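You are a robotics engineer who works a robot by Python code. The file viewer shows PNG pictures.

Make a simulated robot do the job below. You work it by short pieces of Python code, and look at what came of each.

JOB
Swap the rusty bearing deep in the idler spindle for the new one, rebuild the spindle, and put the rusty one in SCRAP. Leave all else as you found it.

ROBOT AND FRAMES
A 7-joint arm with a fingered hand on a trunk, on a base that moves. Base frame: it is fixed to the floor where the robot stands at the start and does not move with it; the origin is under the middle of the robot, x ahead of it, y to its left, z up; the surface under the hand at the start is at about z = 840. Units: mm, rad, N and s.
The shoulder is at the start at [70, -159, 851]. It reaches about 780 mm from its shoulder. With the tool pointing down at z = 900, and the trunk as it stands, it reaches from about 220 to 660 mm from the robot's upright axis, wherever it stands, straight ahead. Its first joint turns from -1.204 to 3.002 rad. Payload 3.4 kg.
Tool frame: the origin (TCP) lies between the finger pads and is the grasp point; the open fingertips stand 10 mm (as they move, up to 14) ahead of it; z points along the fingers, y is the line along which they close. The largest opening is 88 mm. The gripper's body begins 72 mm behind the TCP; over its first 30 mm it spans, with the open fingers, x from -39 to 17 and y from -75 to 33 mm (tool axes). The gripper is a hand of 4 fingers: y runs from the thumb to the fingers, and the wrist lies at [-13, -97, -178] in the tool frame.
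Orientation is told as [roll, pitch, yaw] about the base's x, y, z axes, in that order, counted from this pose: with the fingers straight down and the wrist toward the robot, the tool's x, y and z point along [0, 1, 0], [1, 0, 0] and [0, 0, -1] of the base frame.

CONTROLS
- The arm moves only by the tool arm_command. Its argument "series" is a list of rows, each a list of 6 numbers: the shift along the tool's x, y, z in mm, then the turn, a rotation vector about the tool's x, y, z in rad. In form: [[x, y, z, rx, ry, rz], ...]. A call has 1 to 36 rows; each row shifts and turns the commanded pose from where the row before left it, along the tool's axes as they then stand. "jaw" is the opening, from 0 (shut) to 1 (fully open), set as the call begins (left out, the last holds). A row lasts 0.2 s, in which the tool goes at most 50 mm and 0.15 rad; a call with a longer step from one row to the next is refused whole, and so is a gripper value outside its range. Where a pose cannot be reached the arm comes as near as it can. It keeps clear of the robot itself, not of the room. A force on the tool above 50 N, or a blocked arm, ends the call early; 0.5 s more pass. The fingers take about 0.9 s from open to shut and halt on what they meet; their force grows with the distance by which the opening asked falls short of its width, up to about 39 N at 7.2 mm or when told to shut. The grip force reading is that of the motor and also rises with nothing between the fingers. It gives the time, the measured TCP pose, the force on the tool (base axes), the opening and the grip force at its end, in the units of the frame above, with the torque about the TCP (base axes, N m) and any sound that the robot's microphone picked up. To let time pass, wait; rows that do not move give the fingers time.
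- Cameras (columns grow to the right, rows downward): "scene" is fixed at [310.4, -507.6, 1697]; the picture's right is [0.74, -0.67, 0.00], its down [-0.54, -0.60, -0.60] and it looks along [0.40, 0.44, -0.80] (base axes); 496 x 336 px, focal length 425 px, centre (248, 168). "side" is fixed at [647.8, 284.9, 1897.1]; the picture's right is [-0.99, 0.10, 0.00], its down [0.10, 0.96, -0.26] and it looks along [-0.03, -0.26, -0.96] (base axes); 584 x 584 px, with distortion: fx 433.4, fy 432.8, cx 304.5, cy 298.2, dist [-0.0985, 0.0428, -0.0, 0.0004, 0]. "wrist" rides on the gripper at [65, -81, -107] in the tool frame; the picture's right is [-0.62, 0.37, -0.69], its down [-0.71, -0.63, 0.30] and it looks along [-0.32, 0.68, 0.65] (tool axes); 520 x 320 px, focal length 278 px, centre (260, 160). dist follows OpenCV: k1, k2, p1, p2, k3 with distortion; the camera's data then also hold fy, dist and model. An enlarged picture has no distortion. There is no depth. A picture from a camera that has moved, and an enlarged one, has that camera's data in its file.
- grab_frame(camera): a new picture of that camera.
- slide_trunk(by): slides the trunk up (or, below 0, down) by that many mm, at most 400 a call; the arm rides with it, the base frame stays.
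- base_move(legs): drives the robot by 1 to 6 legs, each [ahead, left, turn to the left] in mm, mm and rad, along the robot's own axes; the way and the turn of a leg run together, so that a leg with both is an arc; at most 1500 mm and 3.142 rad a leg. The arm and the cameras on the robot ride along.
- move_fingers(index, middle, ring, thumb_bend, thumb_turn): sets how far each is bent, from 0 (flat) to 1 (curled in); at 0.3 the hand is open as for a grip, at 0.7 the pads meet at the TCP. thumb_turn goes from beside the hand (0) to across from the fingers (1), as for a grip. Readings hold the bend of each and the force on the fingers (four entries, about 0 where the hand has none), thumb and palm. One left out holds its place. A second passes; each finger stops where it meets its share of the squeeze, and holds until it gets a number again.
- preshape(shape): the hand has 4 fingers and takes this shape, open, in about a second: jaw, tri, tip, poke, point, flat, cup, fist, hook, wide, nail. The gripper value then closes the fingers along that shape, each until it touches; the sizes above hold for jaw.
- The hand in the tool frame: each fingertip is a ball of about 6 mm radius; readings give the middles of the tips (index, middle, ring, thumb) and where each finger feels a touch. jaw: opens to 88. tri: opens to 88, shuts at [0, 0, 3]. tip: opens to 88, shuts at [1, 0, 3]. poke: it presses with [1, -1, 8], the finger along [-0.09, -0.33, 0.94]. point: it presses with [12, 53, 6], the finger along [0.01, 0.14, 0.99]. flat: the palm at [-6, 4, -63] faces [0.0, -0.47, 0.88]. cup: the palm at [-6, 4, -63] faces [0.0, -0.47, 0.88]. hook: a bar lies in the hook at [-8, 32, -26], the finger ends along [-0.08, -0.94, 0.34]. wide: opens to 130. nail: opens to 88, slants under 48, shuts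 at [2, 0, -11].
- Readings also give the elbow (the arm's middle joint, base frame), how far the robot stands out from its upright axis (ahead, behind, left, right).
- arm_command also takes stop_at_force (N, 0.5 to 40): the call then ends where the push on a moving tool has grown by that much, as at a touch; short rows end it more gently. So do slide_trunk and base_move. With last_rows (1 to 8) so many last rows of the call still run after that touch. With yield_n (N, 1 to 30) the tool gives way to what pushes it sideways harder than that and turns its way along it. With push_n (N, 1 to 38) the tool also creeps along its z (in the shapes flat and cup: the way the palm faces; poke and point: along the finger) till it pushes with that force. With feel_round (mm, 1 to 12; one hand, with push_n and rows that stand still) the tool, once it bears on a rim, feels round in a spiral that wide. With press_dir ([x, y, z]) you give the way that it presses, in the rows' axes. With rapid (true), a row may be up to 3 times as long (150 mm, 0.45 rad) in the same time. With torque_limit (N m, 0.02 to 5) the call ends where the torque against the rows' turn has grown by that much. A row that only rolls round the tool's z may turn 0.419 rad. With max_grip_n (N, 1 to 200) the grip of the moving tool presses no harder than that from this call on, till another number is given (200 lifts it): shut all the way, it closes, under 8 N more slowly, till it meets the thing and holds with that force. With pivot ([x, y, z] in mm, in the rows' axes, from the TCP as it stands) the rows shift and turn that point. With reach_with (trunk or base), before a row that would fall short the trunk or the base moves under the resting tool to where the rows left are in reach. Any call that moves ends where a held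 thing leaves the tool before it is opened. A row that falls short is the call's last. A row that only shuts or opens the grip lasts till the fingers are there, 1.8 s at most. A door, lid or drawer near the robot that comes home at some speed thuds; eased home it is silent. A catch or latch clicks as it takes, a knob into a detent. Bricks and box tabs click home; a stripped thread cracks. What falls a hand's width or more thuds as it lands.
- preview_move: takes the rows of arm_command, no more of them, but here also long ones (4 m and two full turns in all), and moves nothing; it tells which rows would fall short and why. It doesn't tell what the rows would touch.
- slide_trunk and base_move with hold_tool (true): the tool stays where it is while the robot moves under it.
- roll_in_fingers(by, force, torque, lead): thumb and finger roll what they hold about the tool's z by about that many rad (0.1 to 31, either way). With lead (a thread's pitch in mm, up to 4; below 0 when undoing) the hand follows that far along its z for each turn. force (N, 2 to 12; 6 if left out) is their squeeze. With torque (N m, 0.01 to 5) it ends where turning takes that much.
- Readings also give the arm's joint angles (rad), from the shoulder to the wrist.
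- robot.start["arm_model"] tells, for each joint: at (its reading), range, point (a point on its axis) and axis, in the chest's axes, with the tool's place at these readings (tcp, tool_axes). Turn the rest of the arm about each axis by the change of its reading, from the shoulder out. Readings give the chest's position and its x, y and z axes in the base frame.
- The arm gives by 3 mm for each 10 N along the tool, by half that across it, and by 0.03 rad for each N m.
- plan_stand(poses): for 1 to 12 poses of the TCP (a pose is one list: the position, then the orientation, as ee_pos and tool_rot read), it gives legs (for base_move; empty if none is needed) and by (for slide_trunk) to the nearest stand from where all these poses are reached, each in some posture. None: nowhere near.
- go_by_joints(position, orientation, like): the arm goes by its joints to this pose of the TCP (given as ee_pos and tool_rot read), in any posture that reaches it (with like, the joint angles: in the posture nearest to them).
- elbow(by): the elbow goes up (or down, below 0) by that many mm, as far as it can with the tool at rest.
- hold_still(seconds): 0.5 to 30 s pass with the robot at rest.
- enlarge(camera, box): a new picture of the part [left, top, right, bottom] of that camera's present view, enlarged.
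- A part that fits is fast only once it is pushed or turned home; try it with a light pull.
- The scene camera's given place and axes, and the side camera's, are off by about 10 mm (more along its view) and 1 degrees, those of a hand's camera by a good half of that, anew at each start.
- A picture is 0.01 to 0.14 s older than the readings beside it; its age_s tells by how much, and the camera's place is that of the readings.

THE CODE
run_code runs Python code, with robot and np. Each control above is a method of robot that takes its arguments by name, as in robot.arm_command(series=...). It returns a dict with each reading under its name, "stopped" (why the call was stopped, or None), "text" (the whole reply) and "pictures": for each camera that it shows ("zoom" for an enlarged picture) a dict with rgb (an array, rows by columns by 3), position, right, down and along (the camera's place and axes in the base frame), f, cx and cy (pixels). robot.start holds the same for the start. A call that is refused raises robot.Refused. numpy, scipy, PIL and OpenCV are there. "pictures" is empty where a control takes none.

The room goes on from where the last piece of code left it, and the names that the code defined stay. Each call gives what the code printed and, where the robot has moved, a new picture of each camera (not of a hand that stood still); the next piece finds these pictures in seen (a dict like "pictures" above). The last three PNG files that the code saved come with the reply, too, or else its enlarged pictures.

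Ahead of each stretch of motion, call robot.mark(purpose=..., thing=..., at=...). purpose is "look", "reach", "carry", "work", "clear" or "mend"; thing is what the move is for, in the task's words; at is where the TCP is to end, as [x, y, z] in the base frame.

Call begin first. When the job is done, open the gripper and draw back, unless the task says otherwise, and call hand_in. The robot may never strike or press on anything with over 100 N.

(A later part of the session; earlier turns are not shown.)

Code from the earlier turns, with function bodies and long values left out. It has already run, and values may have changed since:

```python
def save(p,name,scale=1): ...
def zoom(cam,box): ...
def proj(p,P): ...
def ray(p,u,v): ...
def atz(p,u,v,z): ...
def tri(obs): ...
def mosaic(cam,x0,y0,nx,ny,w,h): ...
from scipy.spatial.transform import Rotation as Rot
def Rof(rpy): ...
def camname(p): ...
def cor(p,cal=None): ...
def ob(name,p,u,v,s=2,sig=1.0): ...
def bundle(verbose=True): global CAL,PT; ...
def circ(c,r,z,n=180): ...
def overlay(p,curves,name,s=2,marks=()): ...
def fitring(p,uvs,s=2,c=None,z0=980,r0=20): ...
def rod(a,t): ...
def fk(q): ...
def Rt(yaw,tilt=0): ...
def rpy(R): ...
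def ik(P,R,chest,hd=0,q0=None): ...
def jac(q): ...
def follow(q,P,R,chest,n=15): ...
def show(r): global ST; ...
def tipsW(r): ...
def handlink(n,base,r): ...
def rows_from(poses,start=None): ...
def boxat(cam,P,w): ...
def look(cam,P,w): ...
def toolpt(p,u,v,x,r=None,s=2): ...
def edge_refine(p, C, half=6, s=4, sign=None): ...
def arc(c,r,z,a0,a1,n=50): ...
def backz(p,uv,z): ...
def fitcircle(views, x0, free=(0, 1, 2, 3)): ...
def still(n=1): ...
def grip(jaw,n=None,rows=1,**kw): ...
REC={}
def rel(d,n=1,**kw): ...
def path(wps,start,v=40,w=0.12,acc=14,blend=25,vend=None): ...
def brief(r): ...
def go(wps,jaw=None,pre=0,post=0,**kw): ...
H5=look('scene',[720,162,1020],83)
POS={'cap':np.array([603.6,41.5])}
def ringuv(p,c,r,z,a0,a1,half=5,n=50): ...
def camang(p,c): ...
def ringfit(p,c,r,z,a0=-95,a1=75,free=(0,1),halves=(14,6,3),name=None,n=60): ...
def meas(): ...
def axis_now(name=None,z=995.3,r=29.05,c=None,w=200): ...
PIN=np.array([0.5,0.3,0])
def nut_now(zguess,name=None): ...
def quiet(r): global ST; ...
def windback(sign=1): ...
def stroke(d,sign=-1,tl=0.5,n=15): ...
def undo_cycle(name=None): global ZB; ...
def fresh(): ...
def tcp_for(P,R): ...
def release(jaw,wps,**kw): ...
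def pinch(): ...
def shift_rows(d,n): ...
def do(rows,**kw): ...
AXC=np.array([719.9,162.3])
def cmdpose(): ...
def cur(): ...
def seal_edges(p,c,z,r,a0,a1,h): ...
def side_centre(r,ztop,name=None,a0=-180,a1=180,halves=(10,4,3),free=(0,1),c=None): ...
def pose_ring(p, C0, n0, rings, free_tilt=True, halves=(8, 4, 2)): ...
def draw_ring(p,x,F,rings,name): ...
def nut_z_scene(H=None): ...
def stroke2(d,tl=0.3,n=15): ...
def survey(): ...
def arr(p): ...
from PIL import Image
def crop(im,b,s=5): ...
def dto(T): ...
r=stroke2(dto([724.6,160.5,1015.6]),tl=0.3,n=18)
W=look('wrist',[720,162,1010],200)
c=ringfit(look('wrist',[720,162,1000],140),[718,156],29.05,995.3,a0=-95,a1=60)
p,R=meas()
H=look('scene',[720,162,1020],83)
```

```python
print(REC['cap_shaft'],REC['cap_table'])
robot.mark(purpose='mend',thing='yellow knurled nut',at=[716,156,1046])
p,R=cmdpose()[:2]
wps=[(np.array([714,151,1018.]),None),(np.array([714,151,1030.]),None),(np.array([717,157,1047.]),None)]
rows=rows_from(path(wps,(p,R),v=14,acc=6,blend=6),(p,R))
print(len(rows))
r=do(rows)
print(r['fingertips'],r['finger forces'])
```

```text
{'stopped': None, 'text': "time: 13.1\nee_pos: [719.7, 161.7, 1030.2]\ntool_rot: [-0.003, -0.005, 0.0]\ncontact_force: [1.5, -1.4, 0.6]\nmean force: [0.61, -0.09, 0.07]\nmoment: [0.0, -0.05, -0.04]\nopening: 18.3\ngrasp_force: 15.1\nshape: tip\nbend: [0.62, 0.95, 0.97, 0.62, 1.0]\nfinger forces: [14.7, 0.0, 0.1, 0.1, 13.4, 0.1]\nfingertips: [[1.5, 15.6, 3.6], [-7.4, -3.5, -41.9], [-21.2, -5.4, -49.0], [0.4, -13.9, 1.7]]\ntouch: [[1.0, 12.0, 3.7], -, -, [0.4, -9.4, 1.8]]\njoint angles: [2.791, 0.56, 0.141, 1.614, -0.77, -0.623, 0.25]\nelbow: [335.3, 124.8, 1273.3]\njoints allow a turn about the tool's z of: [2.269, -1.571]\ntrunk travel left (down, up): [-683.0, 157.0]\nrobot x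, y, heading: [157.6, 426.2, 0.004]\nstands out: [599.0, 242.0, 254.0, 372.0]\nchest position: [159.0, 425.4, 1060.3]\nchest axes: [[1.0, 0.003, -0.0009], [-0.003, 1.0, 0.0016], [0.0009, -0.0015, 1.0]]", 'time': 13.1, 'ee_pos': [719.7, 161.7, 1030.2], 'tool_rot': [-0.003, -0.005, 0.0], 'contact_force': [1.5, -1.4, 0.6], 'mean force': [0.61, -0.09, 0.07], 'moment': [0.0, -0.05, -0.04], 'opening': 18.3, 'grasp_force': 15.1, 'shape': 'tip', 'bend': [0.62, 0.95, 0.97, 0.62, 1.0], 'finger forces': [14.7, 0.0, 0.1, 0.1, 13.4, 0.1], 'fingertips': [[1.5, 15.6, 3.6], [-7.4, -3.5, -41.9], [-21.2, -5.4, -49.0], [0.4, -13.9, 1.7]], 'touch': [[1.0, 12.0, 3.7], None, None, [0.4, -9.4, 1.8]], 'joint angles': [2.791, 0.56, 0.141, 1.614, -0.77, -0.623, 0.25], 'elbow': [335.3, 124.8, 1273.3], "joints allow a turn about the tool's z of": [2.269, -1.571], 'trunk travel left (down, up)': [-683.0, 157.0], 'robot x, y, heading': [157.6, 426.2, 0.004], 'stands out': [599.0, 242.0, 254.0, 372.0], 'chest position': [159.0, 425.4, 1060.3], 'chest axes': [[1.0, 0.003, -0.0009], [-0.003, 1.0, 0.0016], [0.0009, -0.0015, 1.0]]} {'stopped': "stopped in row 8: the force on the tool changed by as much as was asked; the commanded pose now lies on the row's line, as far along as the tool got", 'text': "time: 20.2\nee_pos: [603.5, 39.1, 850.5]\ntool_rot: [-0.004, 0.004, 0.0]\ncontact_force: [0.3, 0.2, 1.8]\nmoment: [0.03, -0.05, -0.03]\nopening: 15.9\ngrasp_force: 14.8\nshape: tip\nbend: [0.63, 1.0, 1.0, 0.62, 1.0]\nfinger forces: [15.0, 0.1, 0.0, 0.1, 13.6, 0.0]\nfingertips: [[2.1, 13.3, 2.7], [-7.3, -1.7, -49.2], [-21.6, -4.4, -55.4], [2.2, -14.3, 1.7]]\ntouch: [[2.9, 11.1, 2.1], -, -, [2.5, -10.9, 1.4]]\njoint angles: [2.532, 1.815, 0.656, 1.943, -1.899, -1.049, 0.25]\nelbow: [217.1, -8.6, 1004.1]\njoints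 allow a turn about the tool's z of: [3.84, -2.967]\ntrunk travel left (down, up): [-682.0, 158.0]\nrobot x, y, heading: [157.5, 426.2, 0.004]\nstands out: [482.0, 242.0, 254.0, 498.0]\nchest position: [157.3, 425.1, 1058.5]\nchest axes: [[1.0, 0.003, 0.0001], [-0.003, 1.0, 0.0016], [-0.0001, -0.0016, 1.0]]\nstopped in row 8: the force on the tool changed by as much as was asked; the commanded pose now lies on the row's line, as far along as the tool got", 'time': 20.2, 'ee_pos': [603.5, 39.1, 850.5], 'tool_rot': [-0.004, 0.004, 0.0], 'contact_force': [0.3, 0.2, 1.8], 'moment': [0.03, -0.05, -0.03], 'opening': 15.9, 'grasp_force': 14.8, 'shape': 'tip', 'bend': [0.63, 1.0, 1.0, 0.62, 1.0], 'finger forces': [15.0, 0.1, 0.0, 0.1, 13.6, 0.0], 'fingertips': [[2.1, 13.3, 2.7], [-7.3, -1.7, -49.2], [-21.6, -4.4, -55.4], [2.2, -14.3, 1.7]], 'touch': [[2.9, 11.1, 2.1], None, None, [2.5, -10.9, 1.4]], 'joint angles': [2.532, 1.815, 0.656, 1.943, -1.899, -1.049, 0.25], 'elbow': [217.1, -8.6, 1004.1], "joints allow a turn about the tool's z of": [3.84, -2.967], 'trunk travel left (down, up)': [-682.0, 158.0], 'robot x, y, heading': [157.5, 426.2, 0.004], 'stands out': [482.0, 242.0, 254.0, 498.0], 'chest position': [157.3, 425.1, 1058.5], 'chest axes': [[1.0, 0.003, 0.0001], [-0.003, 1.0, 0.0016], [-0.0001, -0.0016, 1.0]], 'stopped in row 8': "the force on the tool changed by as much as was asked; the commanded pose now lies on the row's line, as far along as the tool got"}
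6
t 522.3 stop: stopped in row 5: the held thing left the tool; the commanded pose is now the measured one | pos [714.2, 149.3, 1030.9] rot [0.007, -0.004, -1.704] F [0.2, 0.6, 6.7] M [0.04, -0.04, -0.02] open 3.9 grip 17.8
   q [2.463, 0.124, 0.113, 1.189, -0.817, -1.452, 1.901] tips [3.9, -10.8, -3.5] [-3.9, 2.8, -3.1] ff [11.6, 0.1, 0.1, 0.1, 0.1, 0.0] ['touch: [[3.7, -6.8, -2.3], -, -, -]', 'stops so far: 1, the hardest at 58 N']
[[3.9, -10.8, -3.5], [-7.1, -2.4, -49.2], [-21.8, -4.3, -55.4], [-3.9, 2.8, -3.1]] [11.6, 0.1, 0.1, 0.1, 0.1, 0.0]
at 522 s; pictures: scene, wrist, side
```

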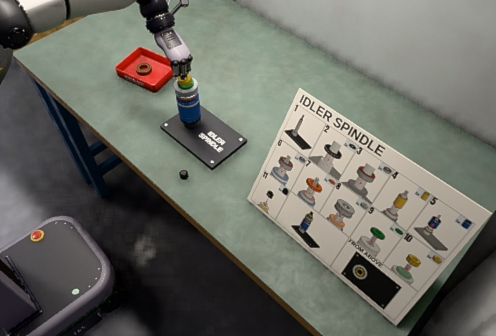

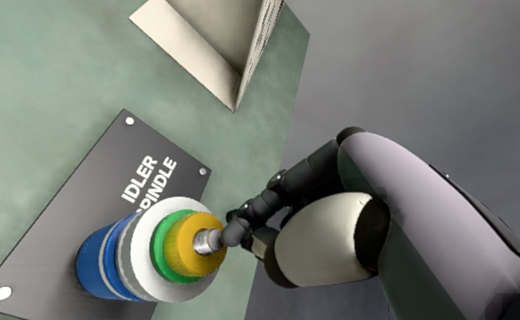

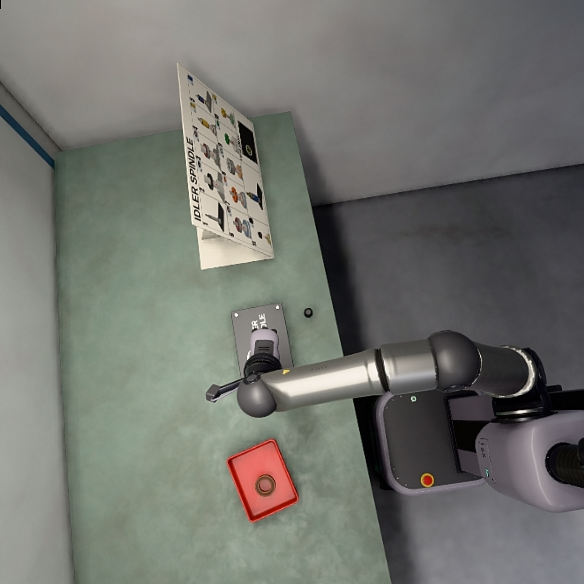

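```python
p,R=meas()
Rn=Rt(np.degrees(0.45))
wps=[(p+[0,0,13],None),(np.array([722.,161,1048]),Rn)]
rows=[[0,0,-5.,0,0,0],[0,0,-8.,0,0,0]]
s=(p+R@np.array([0,0,-13.]),R)
dv=Rot.from_matrix(R.T@Rn).as_rotvec();print(dv)
# pure rolls about the tool axis, with the small shift in the first of them
pts=path([(np.array([722.,161,1048]),Rn)],s,v=40,w=0.148,acc=30)
rows+=rows_from(pts,s)
print(len(rows),robot.preview_move(series=rows)['text'].split('\n')[0])
robot.mark(purpose='mend',thing='yellow knurled nut',at=[722,161,1048])
r=do(rows)
if not r['stopped']:
    r=show(robot.preshape(shape='tri'));print(r['fingertips'],r['finger forces'],r['contact_force'])
    z,e,H,W=survey()
```

```text
[ 0.01  0.   -2.15]
18 every row is in reach
t 527.2 stop: None | pos [721.7, 160.4, 1044.8] rot [0.004, 0.006, 0.448] F [-0.6, -0.4, 0.3] M [0.01, -0.01, -0.03] open 0.0 grip 17.6
   q [2.546, 0.894, 0.627, 1.428, -0.874, -0.942, -0.239] tips [3.3, -4.6, 0.8] [-6.1, 1.9, 0.3] ff [0.0, 0.0, 0.0, 0.1, 0.0, 0.0] ['stops so far: 1, the hardest at 58 N']
t 528.4 stop: None | pos [721.7, 160.5, 1044.8] rot [0.004, 0.004, 0.448] F [-0.7, -0.4, -0.1] M [0.0, 0.03, 0.02] open 77.8 grip 0.1
[[5.7, 46.9, 3.0], [-8.4, 45.4, 3.2], [-20.5, -5.8, -46.4], [0.1, -45.9, 1.8]] [0.1, 0.0, 0.1, 0.1, 0.1, 0.1] [-0.7, -0.4, -0.1]
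  nut z 1005.1 tcp [ 721.7  160.5 1044.8] err [-1.15 -0.02] 0.05
at 530 s; pictures: scene, wrist, side, 999_zoom.png, 1001_zoom.png
```

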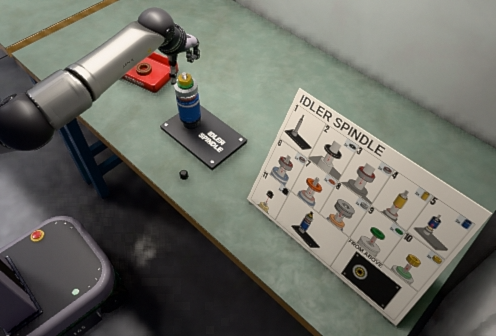

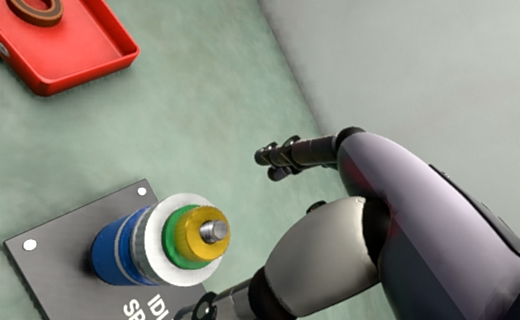

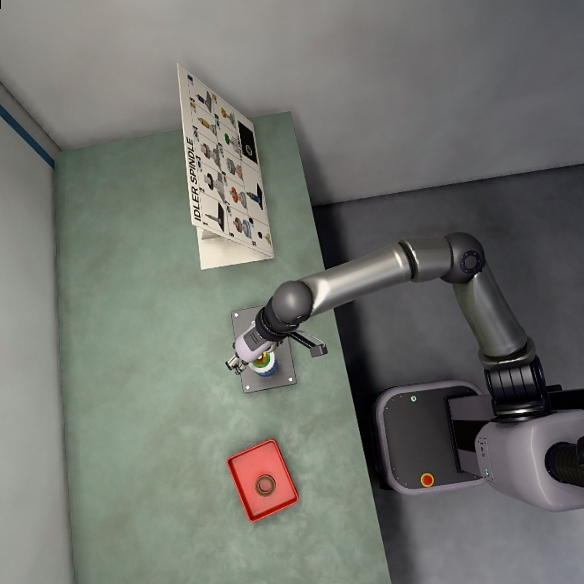

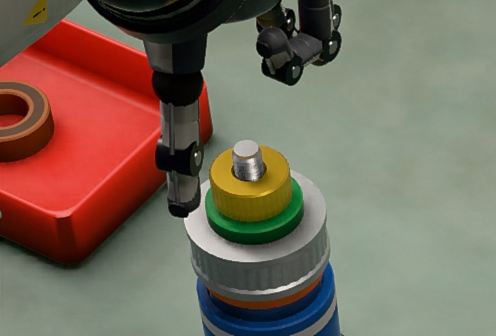

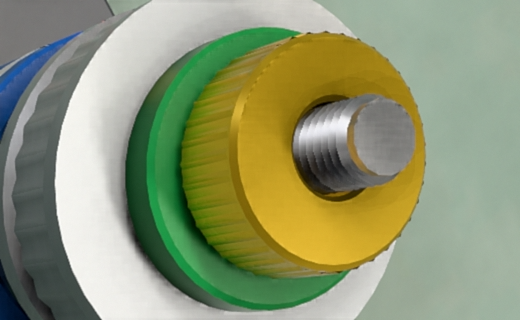

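```python
Image.fromarray(np.vstack([arr(H5),arr(H)])).save('a.png')
robot.mark(purpose='reach',thing='yellow knurled nut',at=[719.7,161.7,1016])
r=go([([719.7,161.7,1016.3],None)],jaw=48/88,v=14,acc=8)
assert not r['stopped']
r=grip(0,n=25,rows=4)
print(r['touch'])
```

```text
(using measured position) 4.3 [ 722.5   162.45 1045.27]
t 532.7 stop: None | pos [719.9, 162.7, 1015.7] rot [0.004, 0.004, 0.448] F [0.7, -0.2, -0.7] M [0.01, -0.02, 0.03] open 46.9 grip 0.1
   q [2.536, 0.92, 0.586, 1.497, -0.908, -0.866, -0.22] tips [7.1, 30.1, 4.4] [-0.4, -28.5, 2.3] ff [0.1, 0.0, 0.0, 0.1, 0.0, 0.0] ['stops so far: 1, the hardest at 58 N']
t 534.8 stop: None | pos [720.5, 164.5, 1016.3] rot [0.004, 0.004, 0.45] F [-1.0, 3.0, 0.1] M [0.02, -0.03, 0.05] open 20.9 grip 24.7
   tips [[6.2, 15.2, 4.8], [-7.9, 19.2, 3.7], [-21.1, -5.3, -52.7], [-0.3, -17.9, 2.7]] ff [11.9, 12.0, 0.0, 0.0, 23.0, 0.0] ['mean force: [0.2, 0.95, 0.01]', 'touch: [[5.3, 14.2, 4.2], [-7.9, 16.0, 3.1], -, [0.2, -15.1, 2.0]]', "joints allow a turn about the tool's z of: [2.793, -1.222]", 'stops so far: 1, the hardest at 58 N']
[[5.3, 14.2, 4.2], [-7.9, 16.0, 3.1], None, [0.2, -15.1, 2.0]]
at 535 s; pictures: scene, wrist, side, a.png
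```

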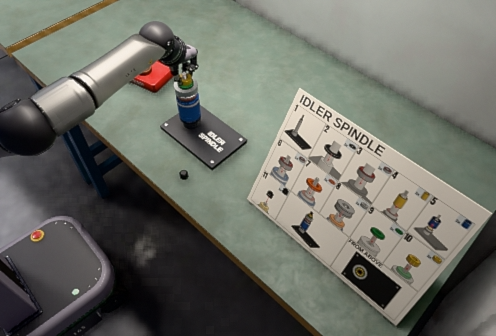

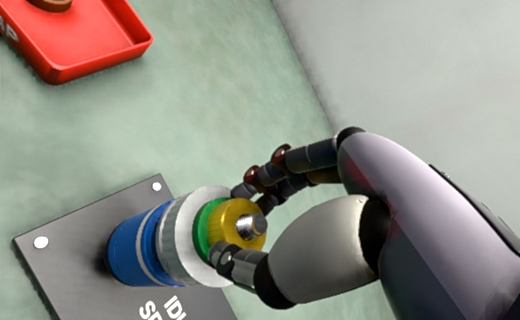

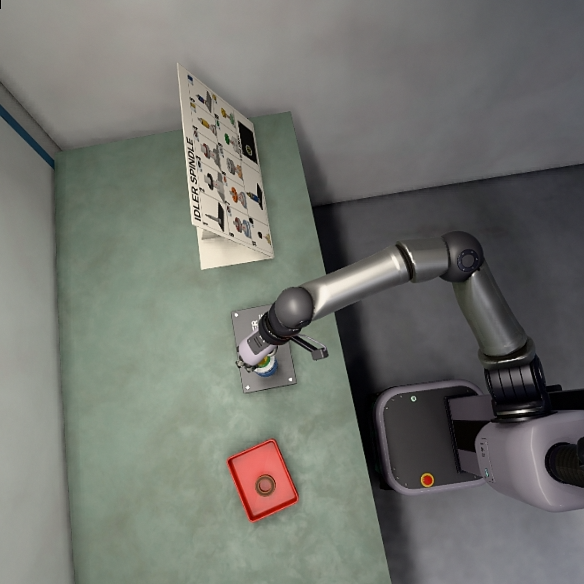

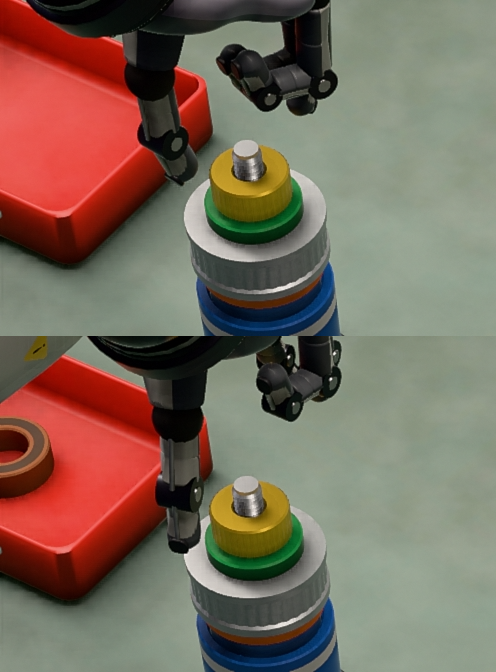

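```python
W=look('wrist',[720,162,1000],120)
c=ringfit(W,meas()[0][:2],29.05,995.3,a0=-95,a1=60)
p,R=meas();nt=R.T@(np.r_[c[0][:2],p[2]]-p);print('nut in tool',nt)
piv=[float(np.clip((nt[0]+1-5.6)/2,-5,0)),0.4,0.]
robot.mark(purpose='work',thing='yellow knurled nut',at=[720,163,1016])
r=do([[0,0,0,0,0,0.04]]+[[0,0,0,0,0,0.07]]*14,pivot=piv,torque_limit=0.35)
print(r['text'])
```

```text
nut in tool [-0.75 -0.78  0.  ]
t 538.0 stop: stopped in row 9: the torque grew by the amount asked; the commanded pose is now the measured one | pos [728.9, 167.9, 1013.0] rot [0.009, 0.003, -0.063] F [11.5, 6.4, -2.5] M [0.01, 0.03, 0.09] open 16.7 grip 24.6
   q [2.691, 0.719, 0.344, 1.641, -1.148, -0.726, 0.562] tips [5.9, 9.0, 1.4] [13.9, 9.2, -8.6] ff [9.0, 7.4, 0.0, 0.0, 0.0, 0.0] ['touch: [[4.8, 7.7, -1.0], [-6.6, 8.9, 0.5], -, -]', 'stops so far: 1, the hardest at 58 N']
time: 538.0
ee_pos: [728.9, 167.9, 1013.0]
tool_rot: [0.009, 0.003, -0.063]
contact_force: [11.5, 6.4, -2.5]
moment: [0.01, 0.03, 0.09]
opening: 16.7
grasp_force: 24.6
shape: tri
bend: [0.7, 0.66, 1.0, 0.82, 0.94]
finger forces: [9.0, 7.4, 0.0, 0.0, 0.0, 0.0]
fingertips: [[5.9, 9.0, 1.4], [-7.7, 12.3, 0.7], [-21.7, -3.6, -54.6], [13.9, 9.2, -8.6]]
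touch: [[4.8, 7.7, -1.0], [-6.6, 8.9, 0.5], -, -]
joint angles: [2.691, 0.719, 0.344, 1.641, -1.148, -0.726, 0.562]
elbow: [343.2, 89.7, 1248.2]
joints allow a turn about the tool's z of: [2.269, -1.745]
trunk travel left (down, up): [-689.0, 151.0]
robot x, y, heading: [161.7, 429.2, 0.0]
stands out: [618.0, 243.0, 254.0, 410.0]
chest position: [164.3, 425.2, 1066.5]
chest axes: [[1.0, -0.0003, -0.0051], [0.0003, 1.0, 0.0006], [0.0051, -0.0006, 1.0]]
stops so far: 1, the hardest at 58 N
stopped in row 9: the torque grew by the amount asked; the commanded pose is now the measured one
at 538 s; pictures: scene, wrist, side, 1012_zoom.png
```

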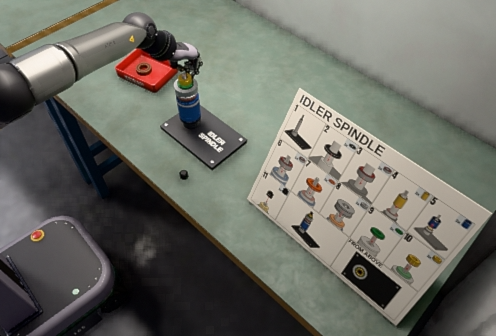

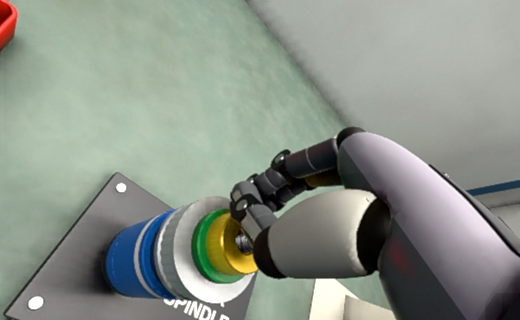

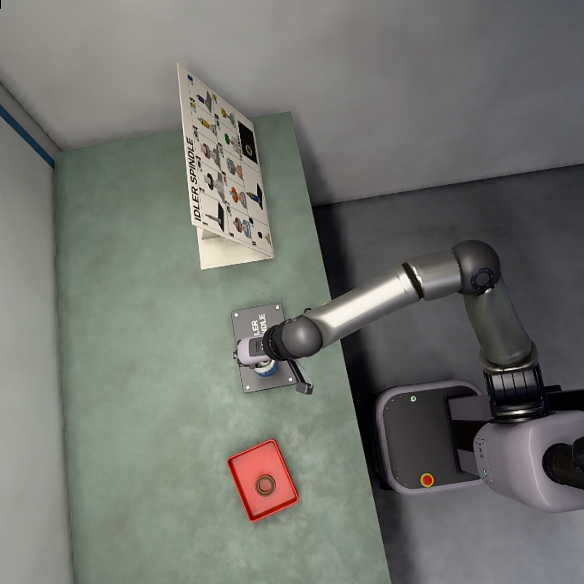

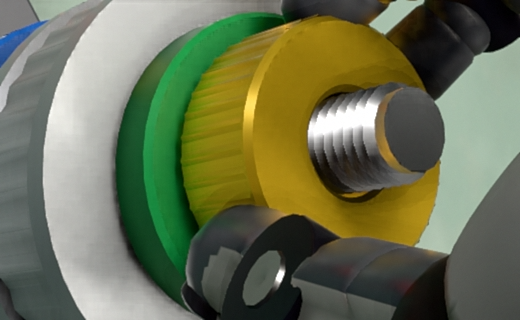

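```python
robot.mark(purpose='clear',thing='yellow knurled nut',at=[722,160,1052])
r=show(robot.move_fingers(index=0.5,middle=0.5));print(r['fingertips'],r['finger forces'],r['contact_force'],r['ee_pos'])
assert max(r['finger forces'])<3
p,R=meas()
r=go([(p+[0,0,38],None)],v=16,acc=8,vend=14)
print(r['fingertips'],r['finger forces'])
print(POS['cap'])
```

```text
t 540.5 stop: None | pos [721.1, 164.2, 1015.9] rot [0.003, 0.003, -0.069] F [1.8, 0.6, 1.3] M [-0.04, 0.01, -0.03] open 3.5 grip 0.8
[[4.8, 28.1, 3.3], [-6.0, 27.8, 2.8], [-21.8, -2.2, -54.3], [5.2, 16.0, -10.8]] [0.0, 0.0, 0.0, 0.1, 2.1, 0.0] [1.8, 0.6, 1.3] [721.1, 164.2, 1015.9]
t 541.9 stop: None | pos [721.2, 164.0, 1053.9] rot [0.003, 0.003, -0.069] F [0.4, 0.0, 0.0] M [0.0, -0.01, 0.01] open 3.7 grip 0.1
   q [2.735, 0.709, 0.379, 1.581, -1.077, -0.826, 0.494] tips [4.8, 28.1, 3.3] [5.2, 16.0, -10.8] ff [0.1, 0.0, 0.0, 0.1, 0.1, 0.1] ['stops so far: 1, the hardest at 58 N']
[[4.8, 28.1, 3.3], [-9.5, 27.2, 3.1], [-21.8, -2.2, -54.3], [5.2, 16.0, -10.8]] [0.1, 0.0, 0.0, 0.1, 0.1, 0.1]
[603.6  41.5]
at 542 s; pictures: scene, wrist, side
```

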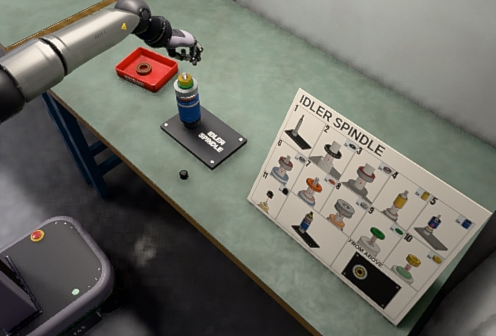

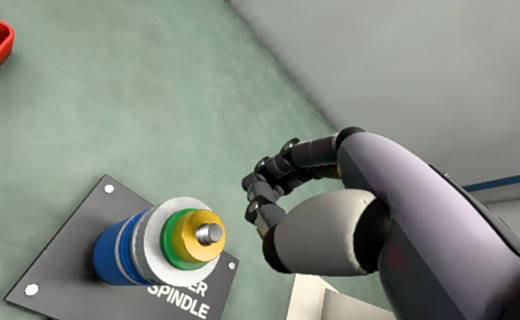

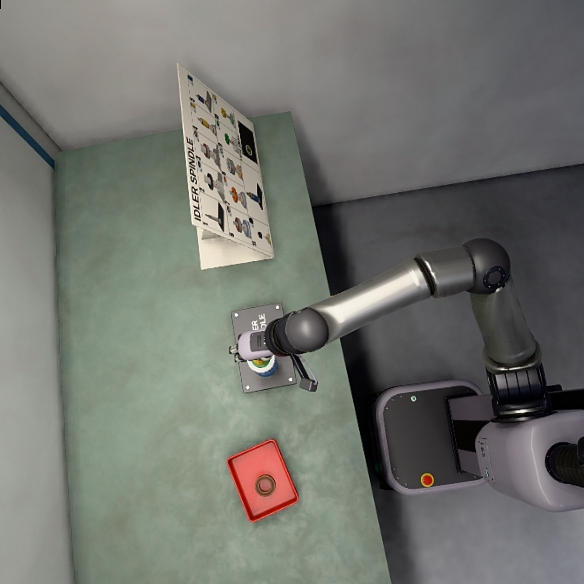

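```python
z,e,H,W=survey()
p,R=meas();AXR=(p+R@PIN)[:2]+e;print('axis in readings',AXR)
robot.mark(purpose='reach',thing='black cap',at=[603.6,42,852])
r=go([([660,100,1045],Rt(0)),([610,48,950],None),([603.6,42,880],None)],jaw=44/88,v=45,blend=45)
print(r['fingertips'])
W=look('wrist',[603.6,41.5,851],150)
S=look('scene',[603.6,41.5,860],83)
overlay(W,[circ(POS['cap'],11,842),circ(POS['cap'],11,855),circ(POS['cap'],7,858.7)],'b.png',2)
```

```text
nut z 1005.0 tcp [ 721.2  164.  1053.9] err [-1.7  -2.69] 0.05
axis in readings [719.84 161.78]
t 545.1 stop: None | pos [602.6, 41.7, 879.7] rot [0.002, 0.008, 0.002] F [-1.2, -0.6, 0.5] M [0.03, -0.01, -0.03] open 43.0 grip 0.0
   q [2.569, 1.805, 0.693, 1.958, -1.868, -1.122, 0.258] tips [7.4, 27.6, 2.8] [-0.1, -28.6, 1.8] ff [0.0, 0.1, 0.1, 0.1, 0.1, 0.0] ['stops so far: 1, the hardest at 58 N']
[[7.4, 27.6, 2.8], [-8.3, 27.4, 3.2], [-21.1, -5.5, -45.5], [-0.1, -28.6, 1.8]]
at 545 s; pictures: scene, wrist, side, b.png
```

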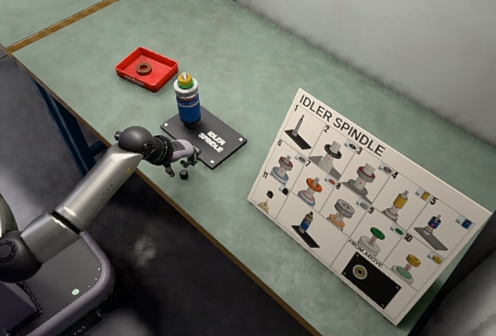

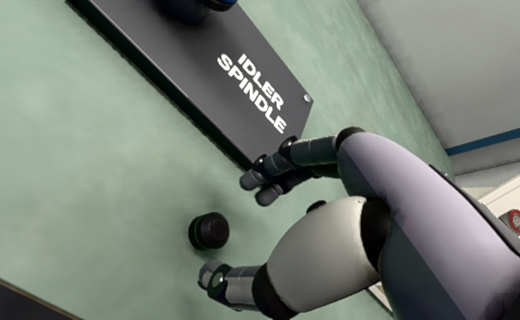

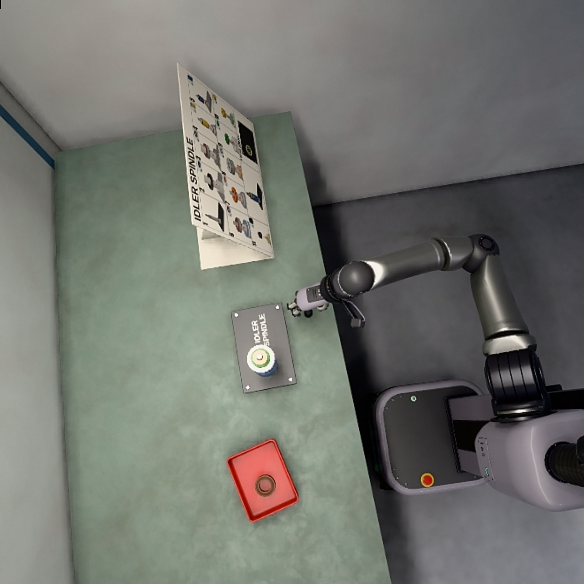

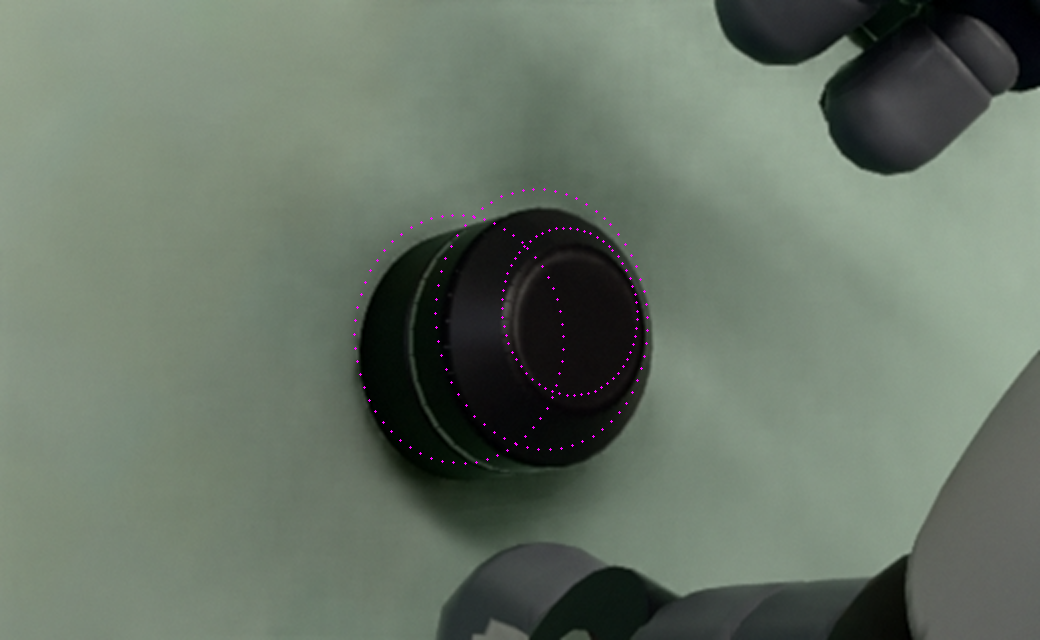

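```python
r=go([([603.0,41.2,852.3],None)],v=12,acc=7,vend=3)
print(r['fingertips'],r['finger forces'])
assert not r['stopped']
r=grip(0,n=20,rows=4)
W=look('wrist',[603,41,851],150);save(W,'b.png',2)
```

```text
t 546.6 stop: None | pos [604.0, 41.7, 851.6] rot [0.002, 0.008, 0.002] F [-0.2, 0.5, -0.2] M [0.02, 0.02, 0.04] open 43.0 grip 0.0
   q [2.536, 1.812, 0.639, 1.946, -1.902, -1.038, 0.26] tips [7.4, 27.6, 2.8] [-0.1, -28.6, 1.8] ff [0.0, 0.0, 0.0, 0.0, 0.0, 0.1] ['stops so far: 1, the hardest at 58 N']
[[7.4, 27.6, 2.8], [-8.3, 27.4, 3.2], [-21.1, -5.5, -45.5], [-0.1, -28.6, 1.8]] [0.0, 0.0, 0.0, 0.0, 0.0, 0.1]
t 549.2 stop: None | pos [602.5, 41.0, 852.8] rot [0.002, 0.008, 0.002] F [-0.3, -0.5, 0.0] M [0.01, -0.01, -0.02] open 14.1 grip 19.9
   tips [[6.6, 12.3, 3.1], [-8.4, 11.6, 2.5], [-21.0, -5.9, -53.4], [-0.7, -16.0, 1.5]] ff [9.9, 9.5, 0.0, 0.0, 17.6, 0.0] ['mean force: [-0.13, 0.06, 0.05]', 'touch: [[5.1, 8.8, 4.4], [-6.2, 9.2, 4.5], -, [0.1, -11.6, 2.2]]', "joints allow a turn about the tool's z of: [3.84, -2.967]", 'stops so far: 1, the hardest at 58 N']
at 549 s; pictures: scene, wrist, side, b.png
```

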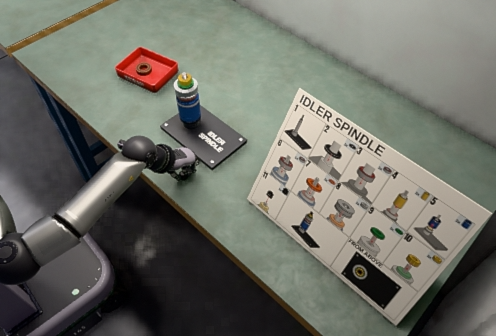

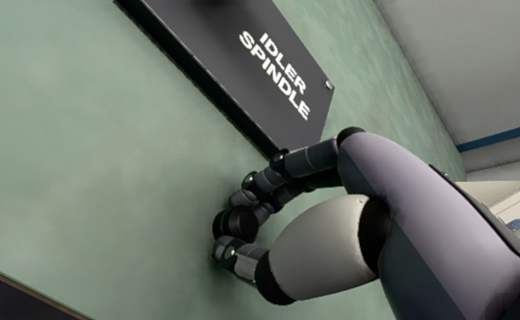

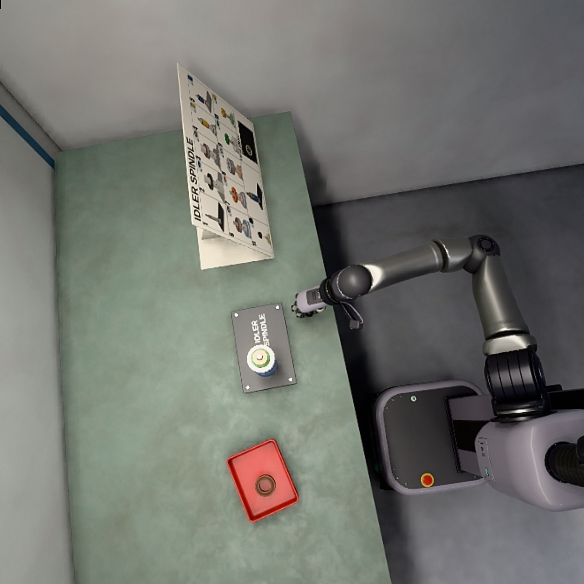

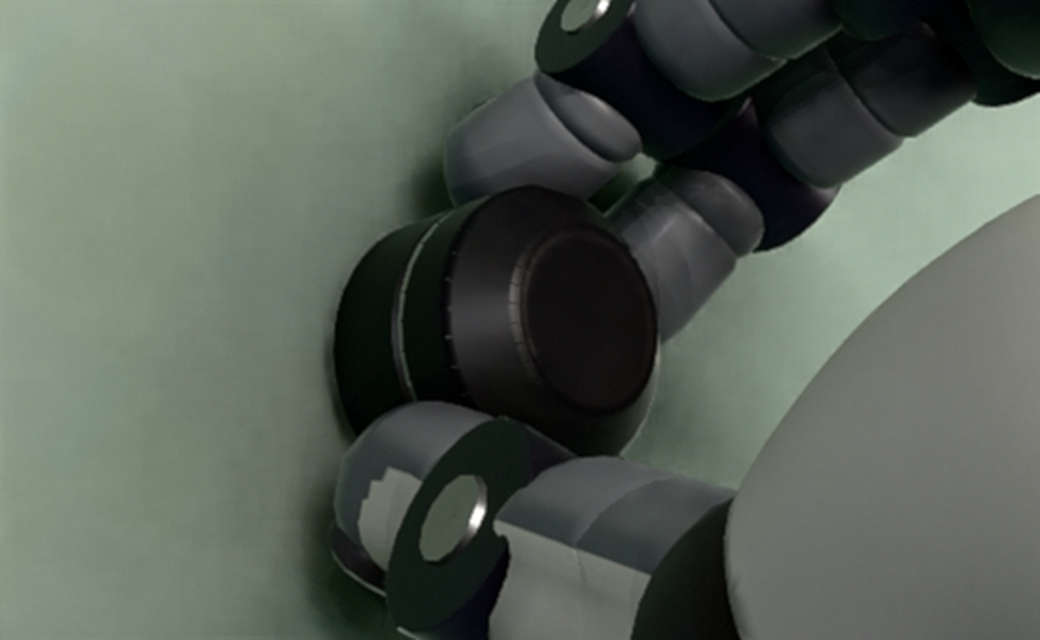

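```python
Wg=W;pg,Rg=meas()
robot.mark(purpose='carry',thing='black cap',at=[721,162.5,1033])
r=go([([603,41.2,900],None),([640,80,1060],None),([721,162.5,1066],None),([721,162.5,1047],None)],v=42,acc=12,blend=40,vend=4)
print(r['fingertips'],r['finger forces'])
p,R=meas()
W=look('wrist',[720,162,1025],150)
H=look('scene',[720,162,1030],60)
c=ringfit(look('wrist',[720,162,1000],120),p[:2],29.05,995.3,a0=-95,a1=60);print(c)
cap=p+R@np.array([-0.7,-1.2,0]);print('cap',cap)
overlay(W,[circ(cap[:2],11,p[2]-11),circ(cap[:2],7,p[2]+5.9),circ(c[0][:2],5,1029),circ(c[0][:2],16,1016.5)],'b.png',2)
overlay(H,[circ(AXC,11,p[2]-11),circ(AXC,7,p[2]+5.9),circ(AXC,5,1029),circ(AXC,16,1016.5)],'a.png',2)
```

```text
t 552.9 stop: None | pos [721.8, 162.5, 1046.4] rot [0.002, -0.001, 0.0] F [-0.1, -0.1, -0.8] M [-0.02, 0.0, -0.01] open 13.5 grip 20.0
   q [2.443, 0.988, 0.899, 1.587, -1.436, -1.089, 0.522] tips [6.6, 12.3, 3.1] [-2.2, -14.3, 2.1] ff [9.6, 11.2, 0.0, 0.0, 18.2, 0.1] ['touch: [[4.7, 9.7, 4.7], [-6.8, 8.8, 2.6], -, [-2.8, -10.6, 2.2]]', 'stops so far: 1, the hardest at 58 N']
[[6.6, 12.3, 3.1], [-8.4, 11.6, 2.5], [-21.6, -1.9, -55.0], [-2.2, -14.3, 2.1]] [9.6, 11.2, 0.0, 0.0, 18.2, 0.1]
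(array([721.26, 163.15, 995.3 ,  29.05]), 0.3142515082876436)
cap [ 720.6  161.8 1046.4]
at 553 s; pictures: scene, wrist, side, b.png, a.png
```

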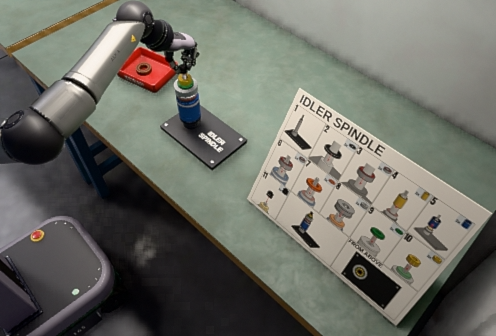

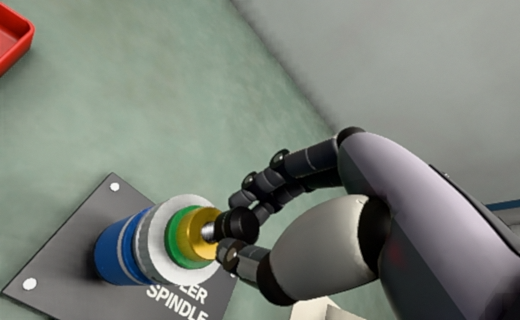

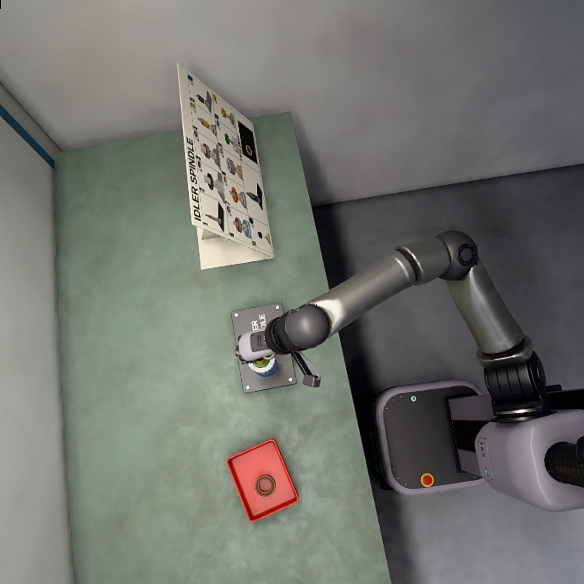

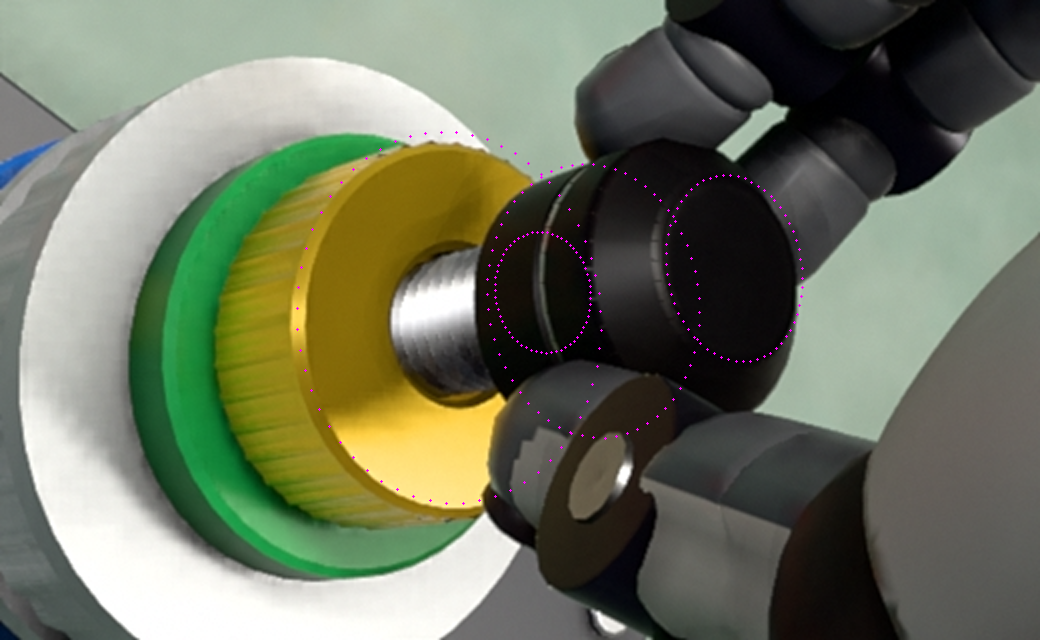

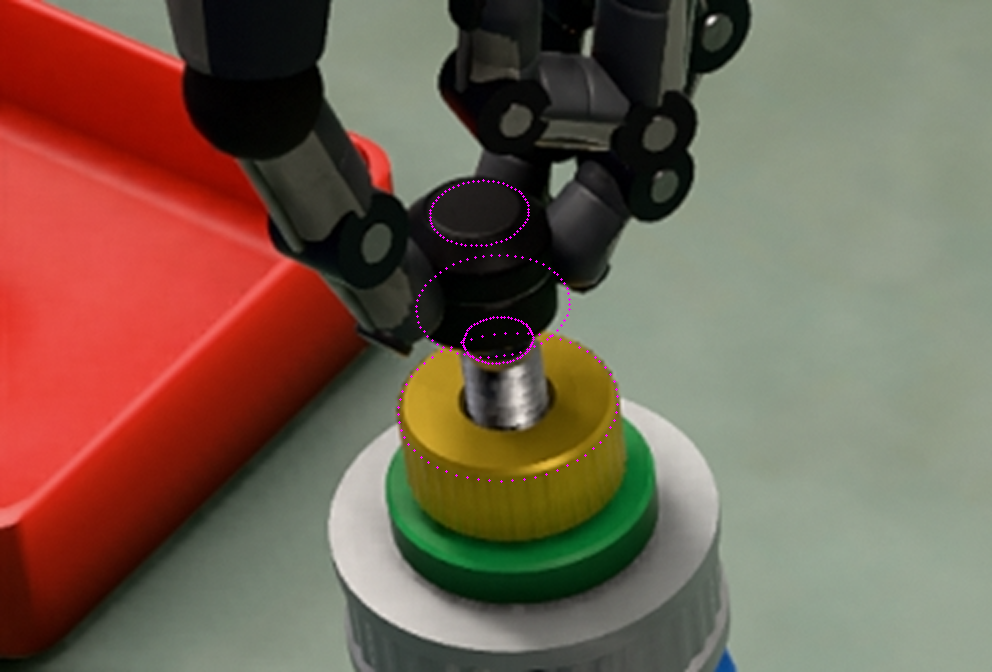

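```python
p,R=meas()
rows=[[float(x) for x in R.T@np.array([0.5,-0.3,-3.])]+[0,0,0]]+shift_rows([0,0,-13.5],6)
r=do(rows,stop_at_force=6)
print(r['text'])
H=look('scene',[720,162,1030],60)
overlay(H,[circ(AXC,11,1021),circ(AXC,7,1037.7)],'a.png',2)
```

```text
t 554.7 stop: None | pos [721.1, 162.8, 1032.5] rot [0.004, -0.003, 0.0] F [2.7, -0.5, 2.0] M [-0.02, -0.04, -0.02] open 13.6 grip 20.2
   q [2.431, 1.0, 0.88, 1.611, -1.461, -1.056, 0.541] tips [6.6, 12.3, 3.1] [-0.8, -14.2, 1.7] ff [10.6, 11.7, 0.1, 0.0, 17.3, 0.0] ['touch: [[5.0, 8.8, 5.0], [-6.1, 8.5, 4.0], -, [-0.8, -11.0, 1.4]]', 'stops so far: 1, the hardest at 58 N']
time: 554.7
ee_pos: [721.1, 162.8, 1032.5]
tool_rot: [0.004, -0.003, 0.0]
contact_force: [2.7, -0.5, 2.0]
moment: [-0.02, -0.04, -0.02]
opening: 13.6
grasp_force: 20.2
shape: tri
bend: [0.65, 0.65, 1.0, 0.61, 1.0]
finger forces: [10.6, 11.7, 0.1, 0.0, 17.3, 0.0]
fingertips: [[6.6, 12.3, 3.1], [-8.4, 11.6, 2.5], [-21.6, -1.9, -55.0], [-0.8, -14.2, 1.7]]
touch: [[5.0, 8.8, 5.0], [-6.1, 8.5, 4.0], -, [-0.8, -11.0, 1.4]]
joint angles: [2.431, 1.0, 0.88, 1.611, -1.461, -1.056, 0.541]
elbow: [349.9, 44.2, 1182.3]
joints allow a turn about the tool's z of: [2.269, -1.571]
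trunk travel left (down, up): [-689.0, 151.0]
robot x, y, heading: [161.5, 429.1, -0.001]
stands out: [609.0, 242.0, 254.0, 457.0]
chest position: [157.5, 424.1, 1064.8]
chest axes: [[1.0, -0.0009, -0.0006], [0.0009, 1.0, 0.0014], [0.0006, -0.0014, 1.0]]
stops so far: 1, the hardest at 58 N
at 555 s; pictures: scene, wrist, side, a.png
```

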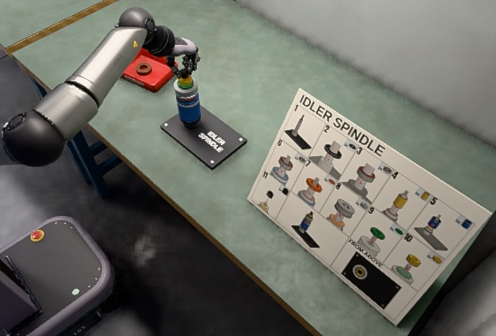

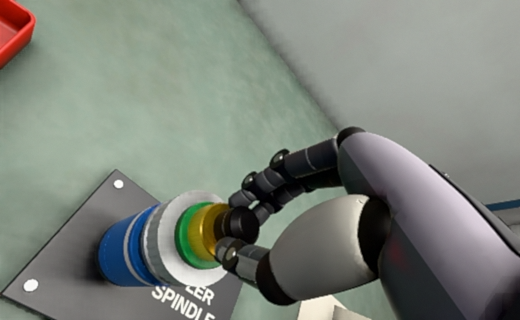

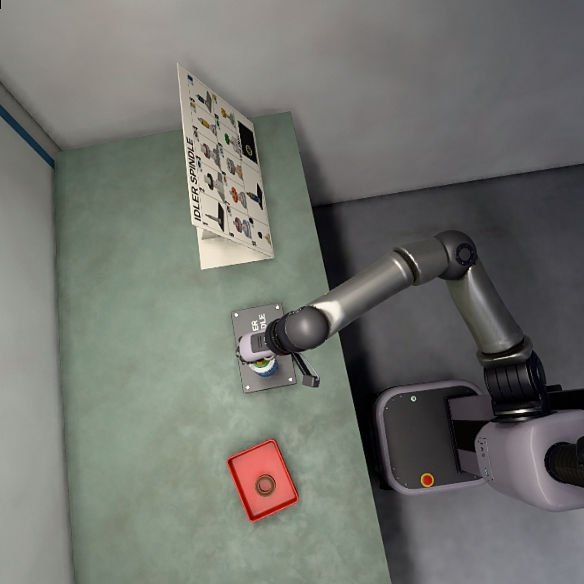

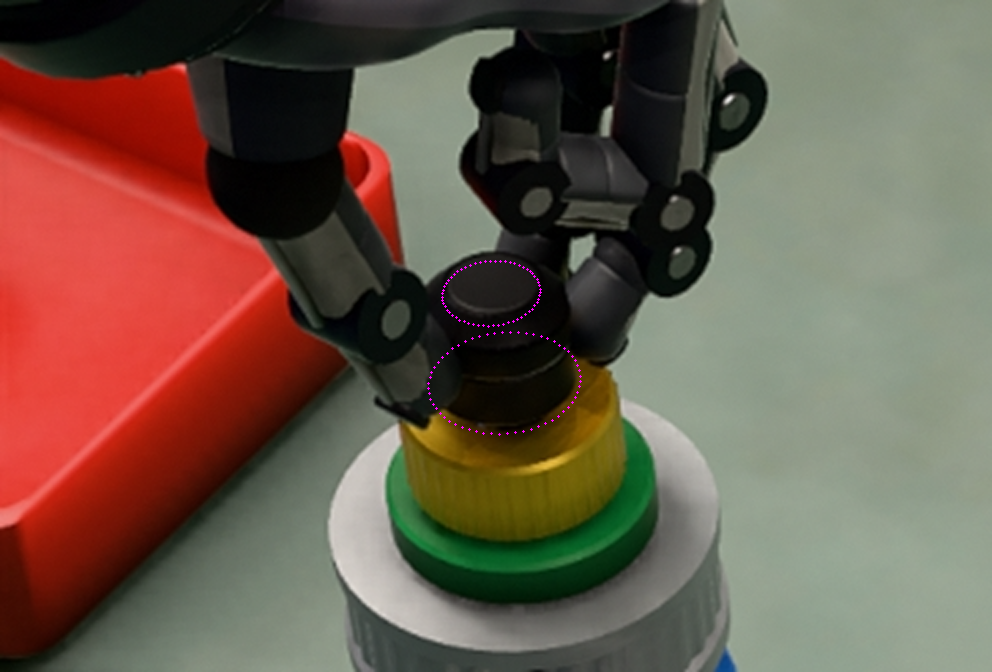

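```python
robot.mark(purpose='work',thing='black cap',at=[721,162.5,1029])
r=do(shift_rows([0,0,-9],9),stop_at_force=16)
print(r['text'])
H=look('scene',[720,162,1030],60)
overlay(H,[circ(AXC,11,1021),circ(AXC,7,1037.7)],'a.png',2)
```

```text
t 556.7 stop: None | pos [721.0, 164.0, 1029.9] rot [0.002, -0.01, 0.001] F [4.3, -0.6, 9.6] M [-0.04, -0.08, 0.04] open 13.7 grip 19.7
   q [2.428, 1.004, 0.873, 1.618, -1.471, -1.04, 0.548] tips [5.9, 12.0, 2.2] [-1.3, -15.2, 1.7] ff [11.3, 12.1, 0.1, 0.0, 17.7, 0.0] ['touch: [[4.5, 9.1, 3.0], [-5.3, 9.3, 4.8], -, [-1.4, -11.2, 1.0]]', 'heard: snap', 'stops so far: 1, the hardest at 58 N']
time: 556.7
ee_pos: [721.0, 164.0, 1029.9]
tool_rot: [0.002, -0.01, 0.001]
contact_force: [4.3, -0.6, 9.6]
moment: [-0.04, -0.08, 0.04]
opening: 13.7
grasp_force: 19.7
shape: tri
bend: [0.65, 0.65, 1.0, 0.61, 1.0]
finger forces: [11.3, 12.1, 0.1, 0.0, 17.7, 0.0]
fingertips: [[5.9, 12.0, 2.2], [-8.4, 11.6, 2.5], [-21.6, -1.9, -55.0], [-1.3, -15.2, 1.7]]
touch: [[4.5, 9.1, 3.0], [-5.3, 9.3, 4.8], -, [-1.4, -11.2, 1.0]]
joint angles: [2.428, 1.004, 0.873, 1.618, -1.471, -1.04, 0.548]
elbow: [348.4, 44.3, 1181.1]
joints allow a turn about the tool's z of: [2.269, -1.745]
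trunk travel left (down, up): [-689.0, 151.0]
robot x, y, heading: [161.5, 429.1, -0.001]
stands out: [609.0, 242.0, 254.0, 457.0]
chest position: [158.6, 426.0, 1064.4]
chest axes: [[1.0, -0.0009, 0.0002], [0.0009, 1.0, 0.001], [-0.0002, -0.001, 1.0]]
heard: snap
stops so far: 1, the hardest at 58 N
at 557 s; pictures: scene, wrist, side, a.png
```

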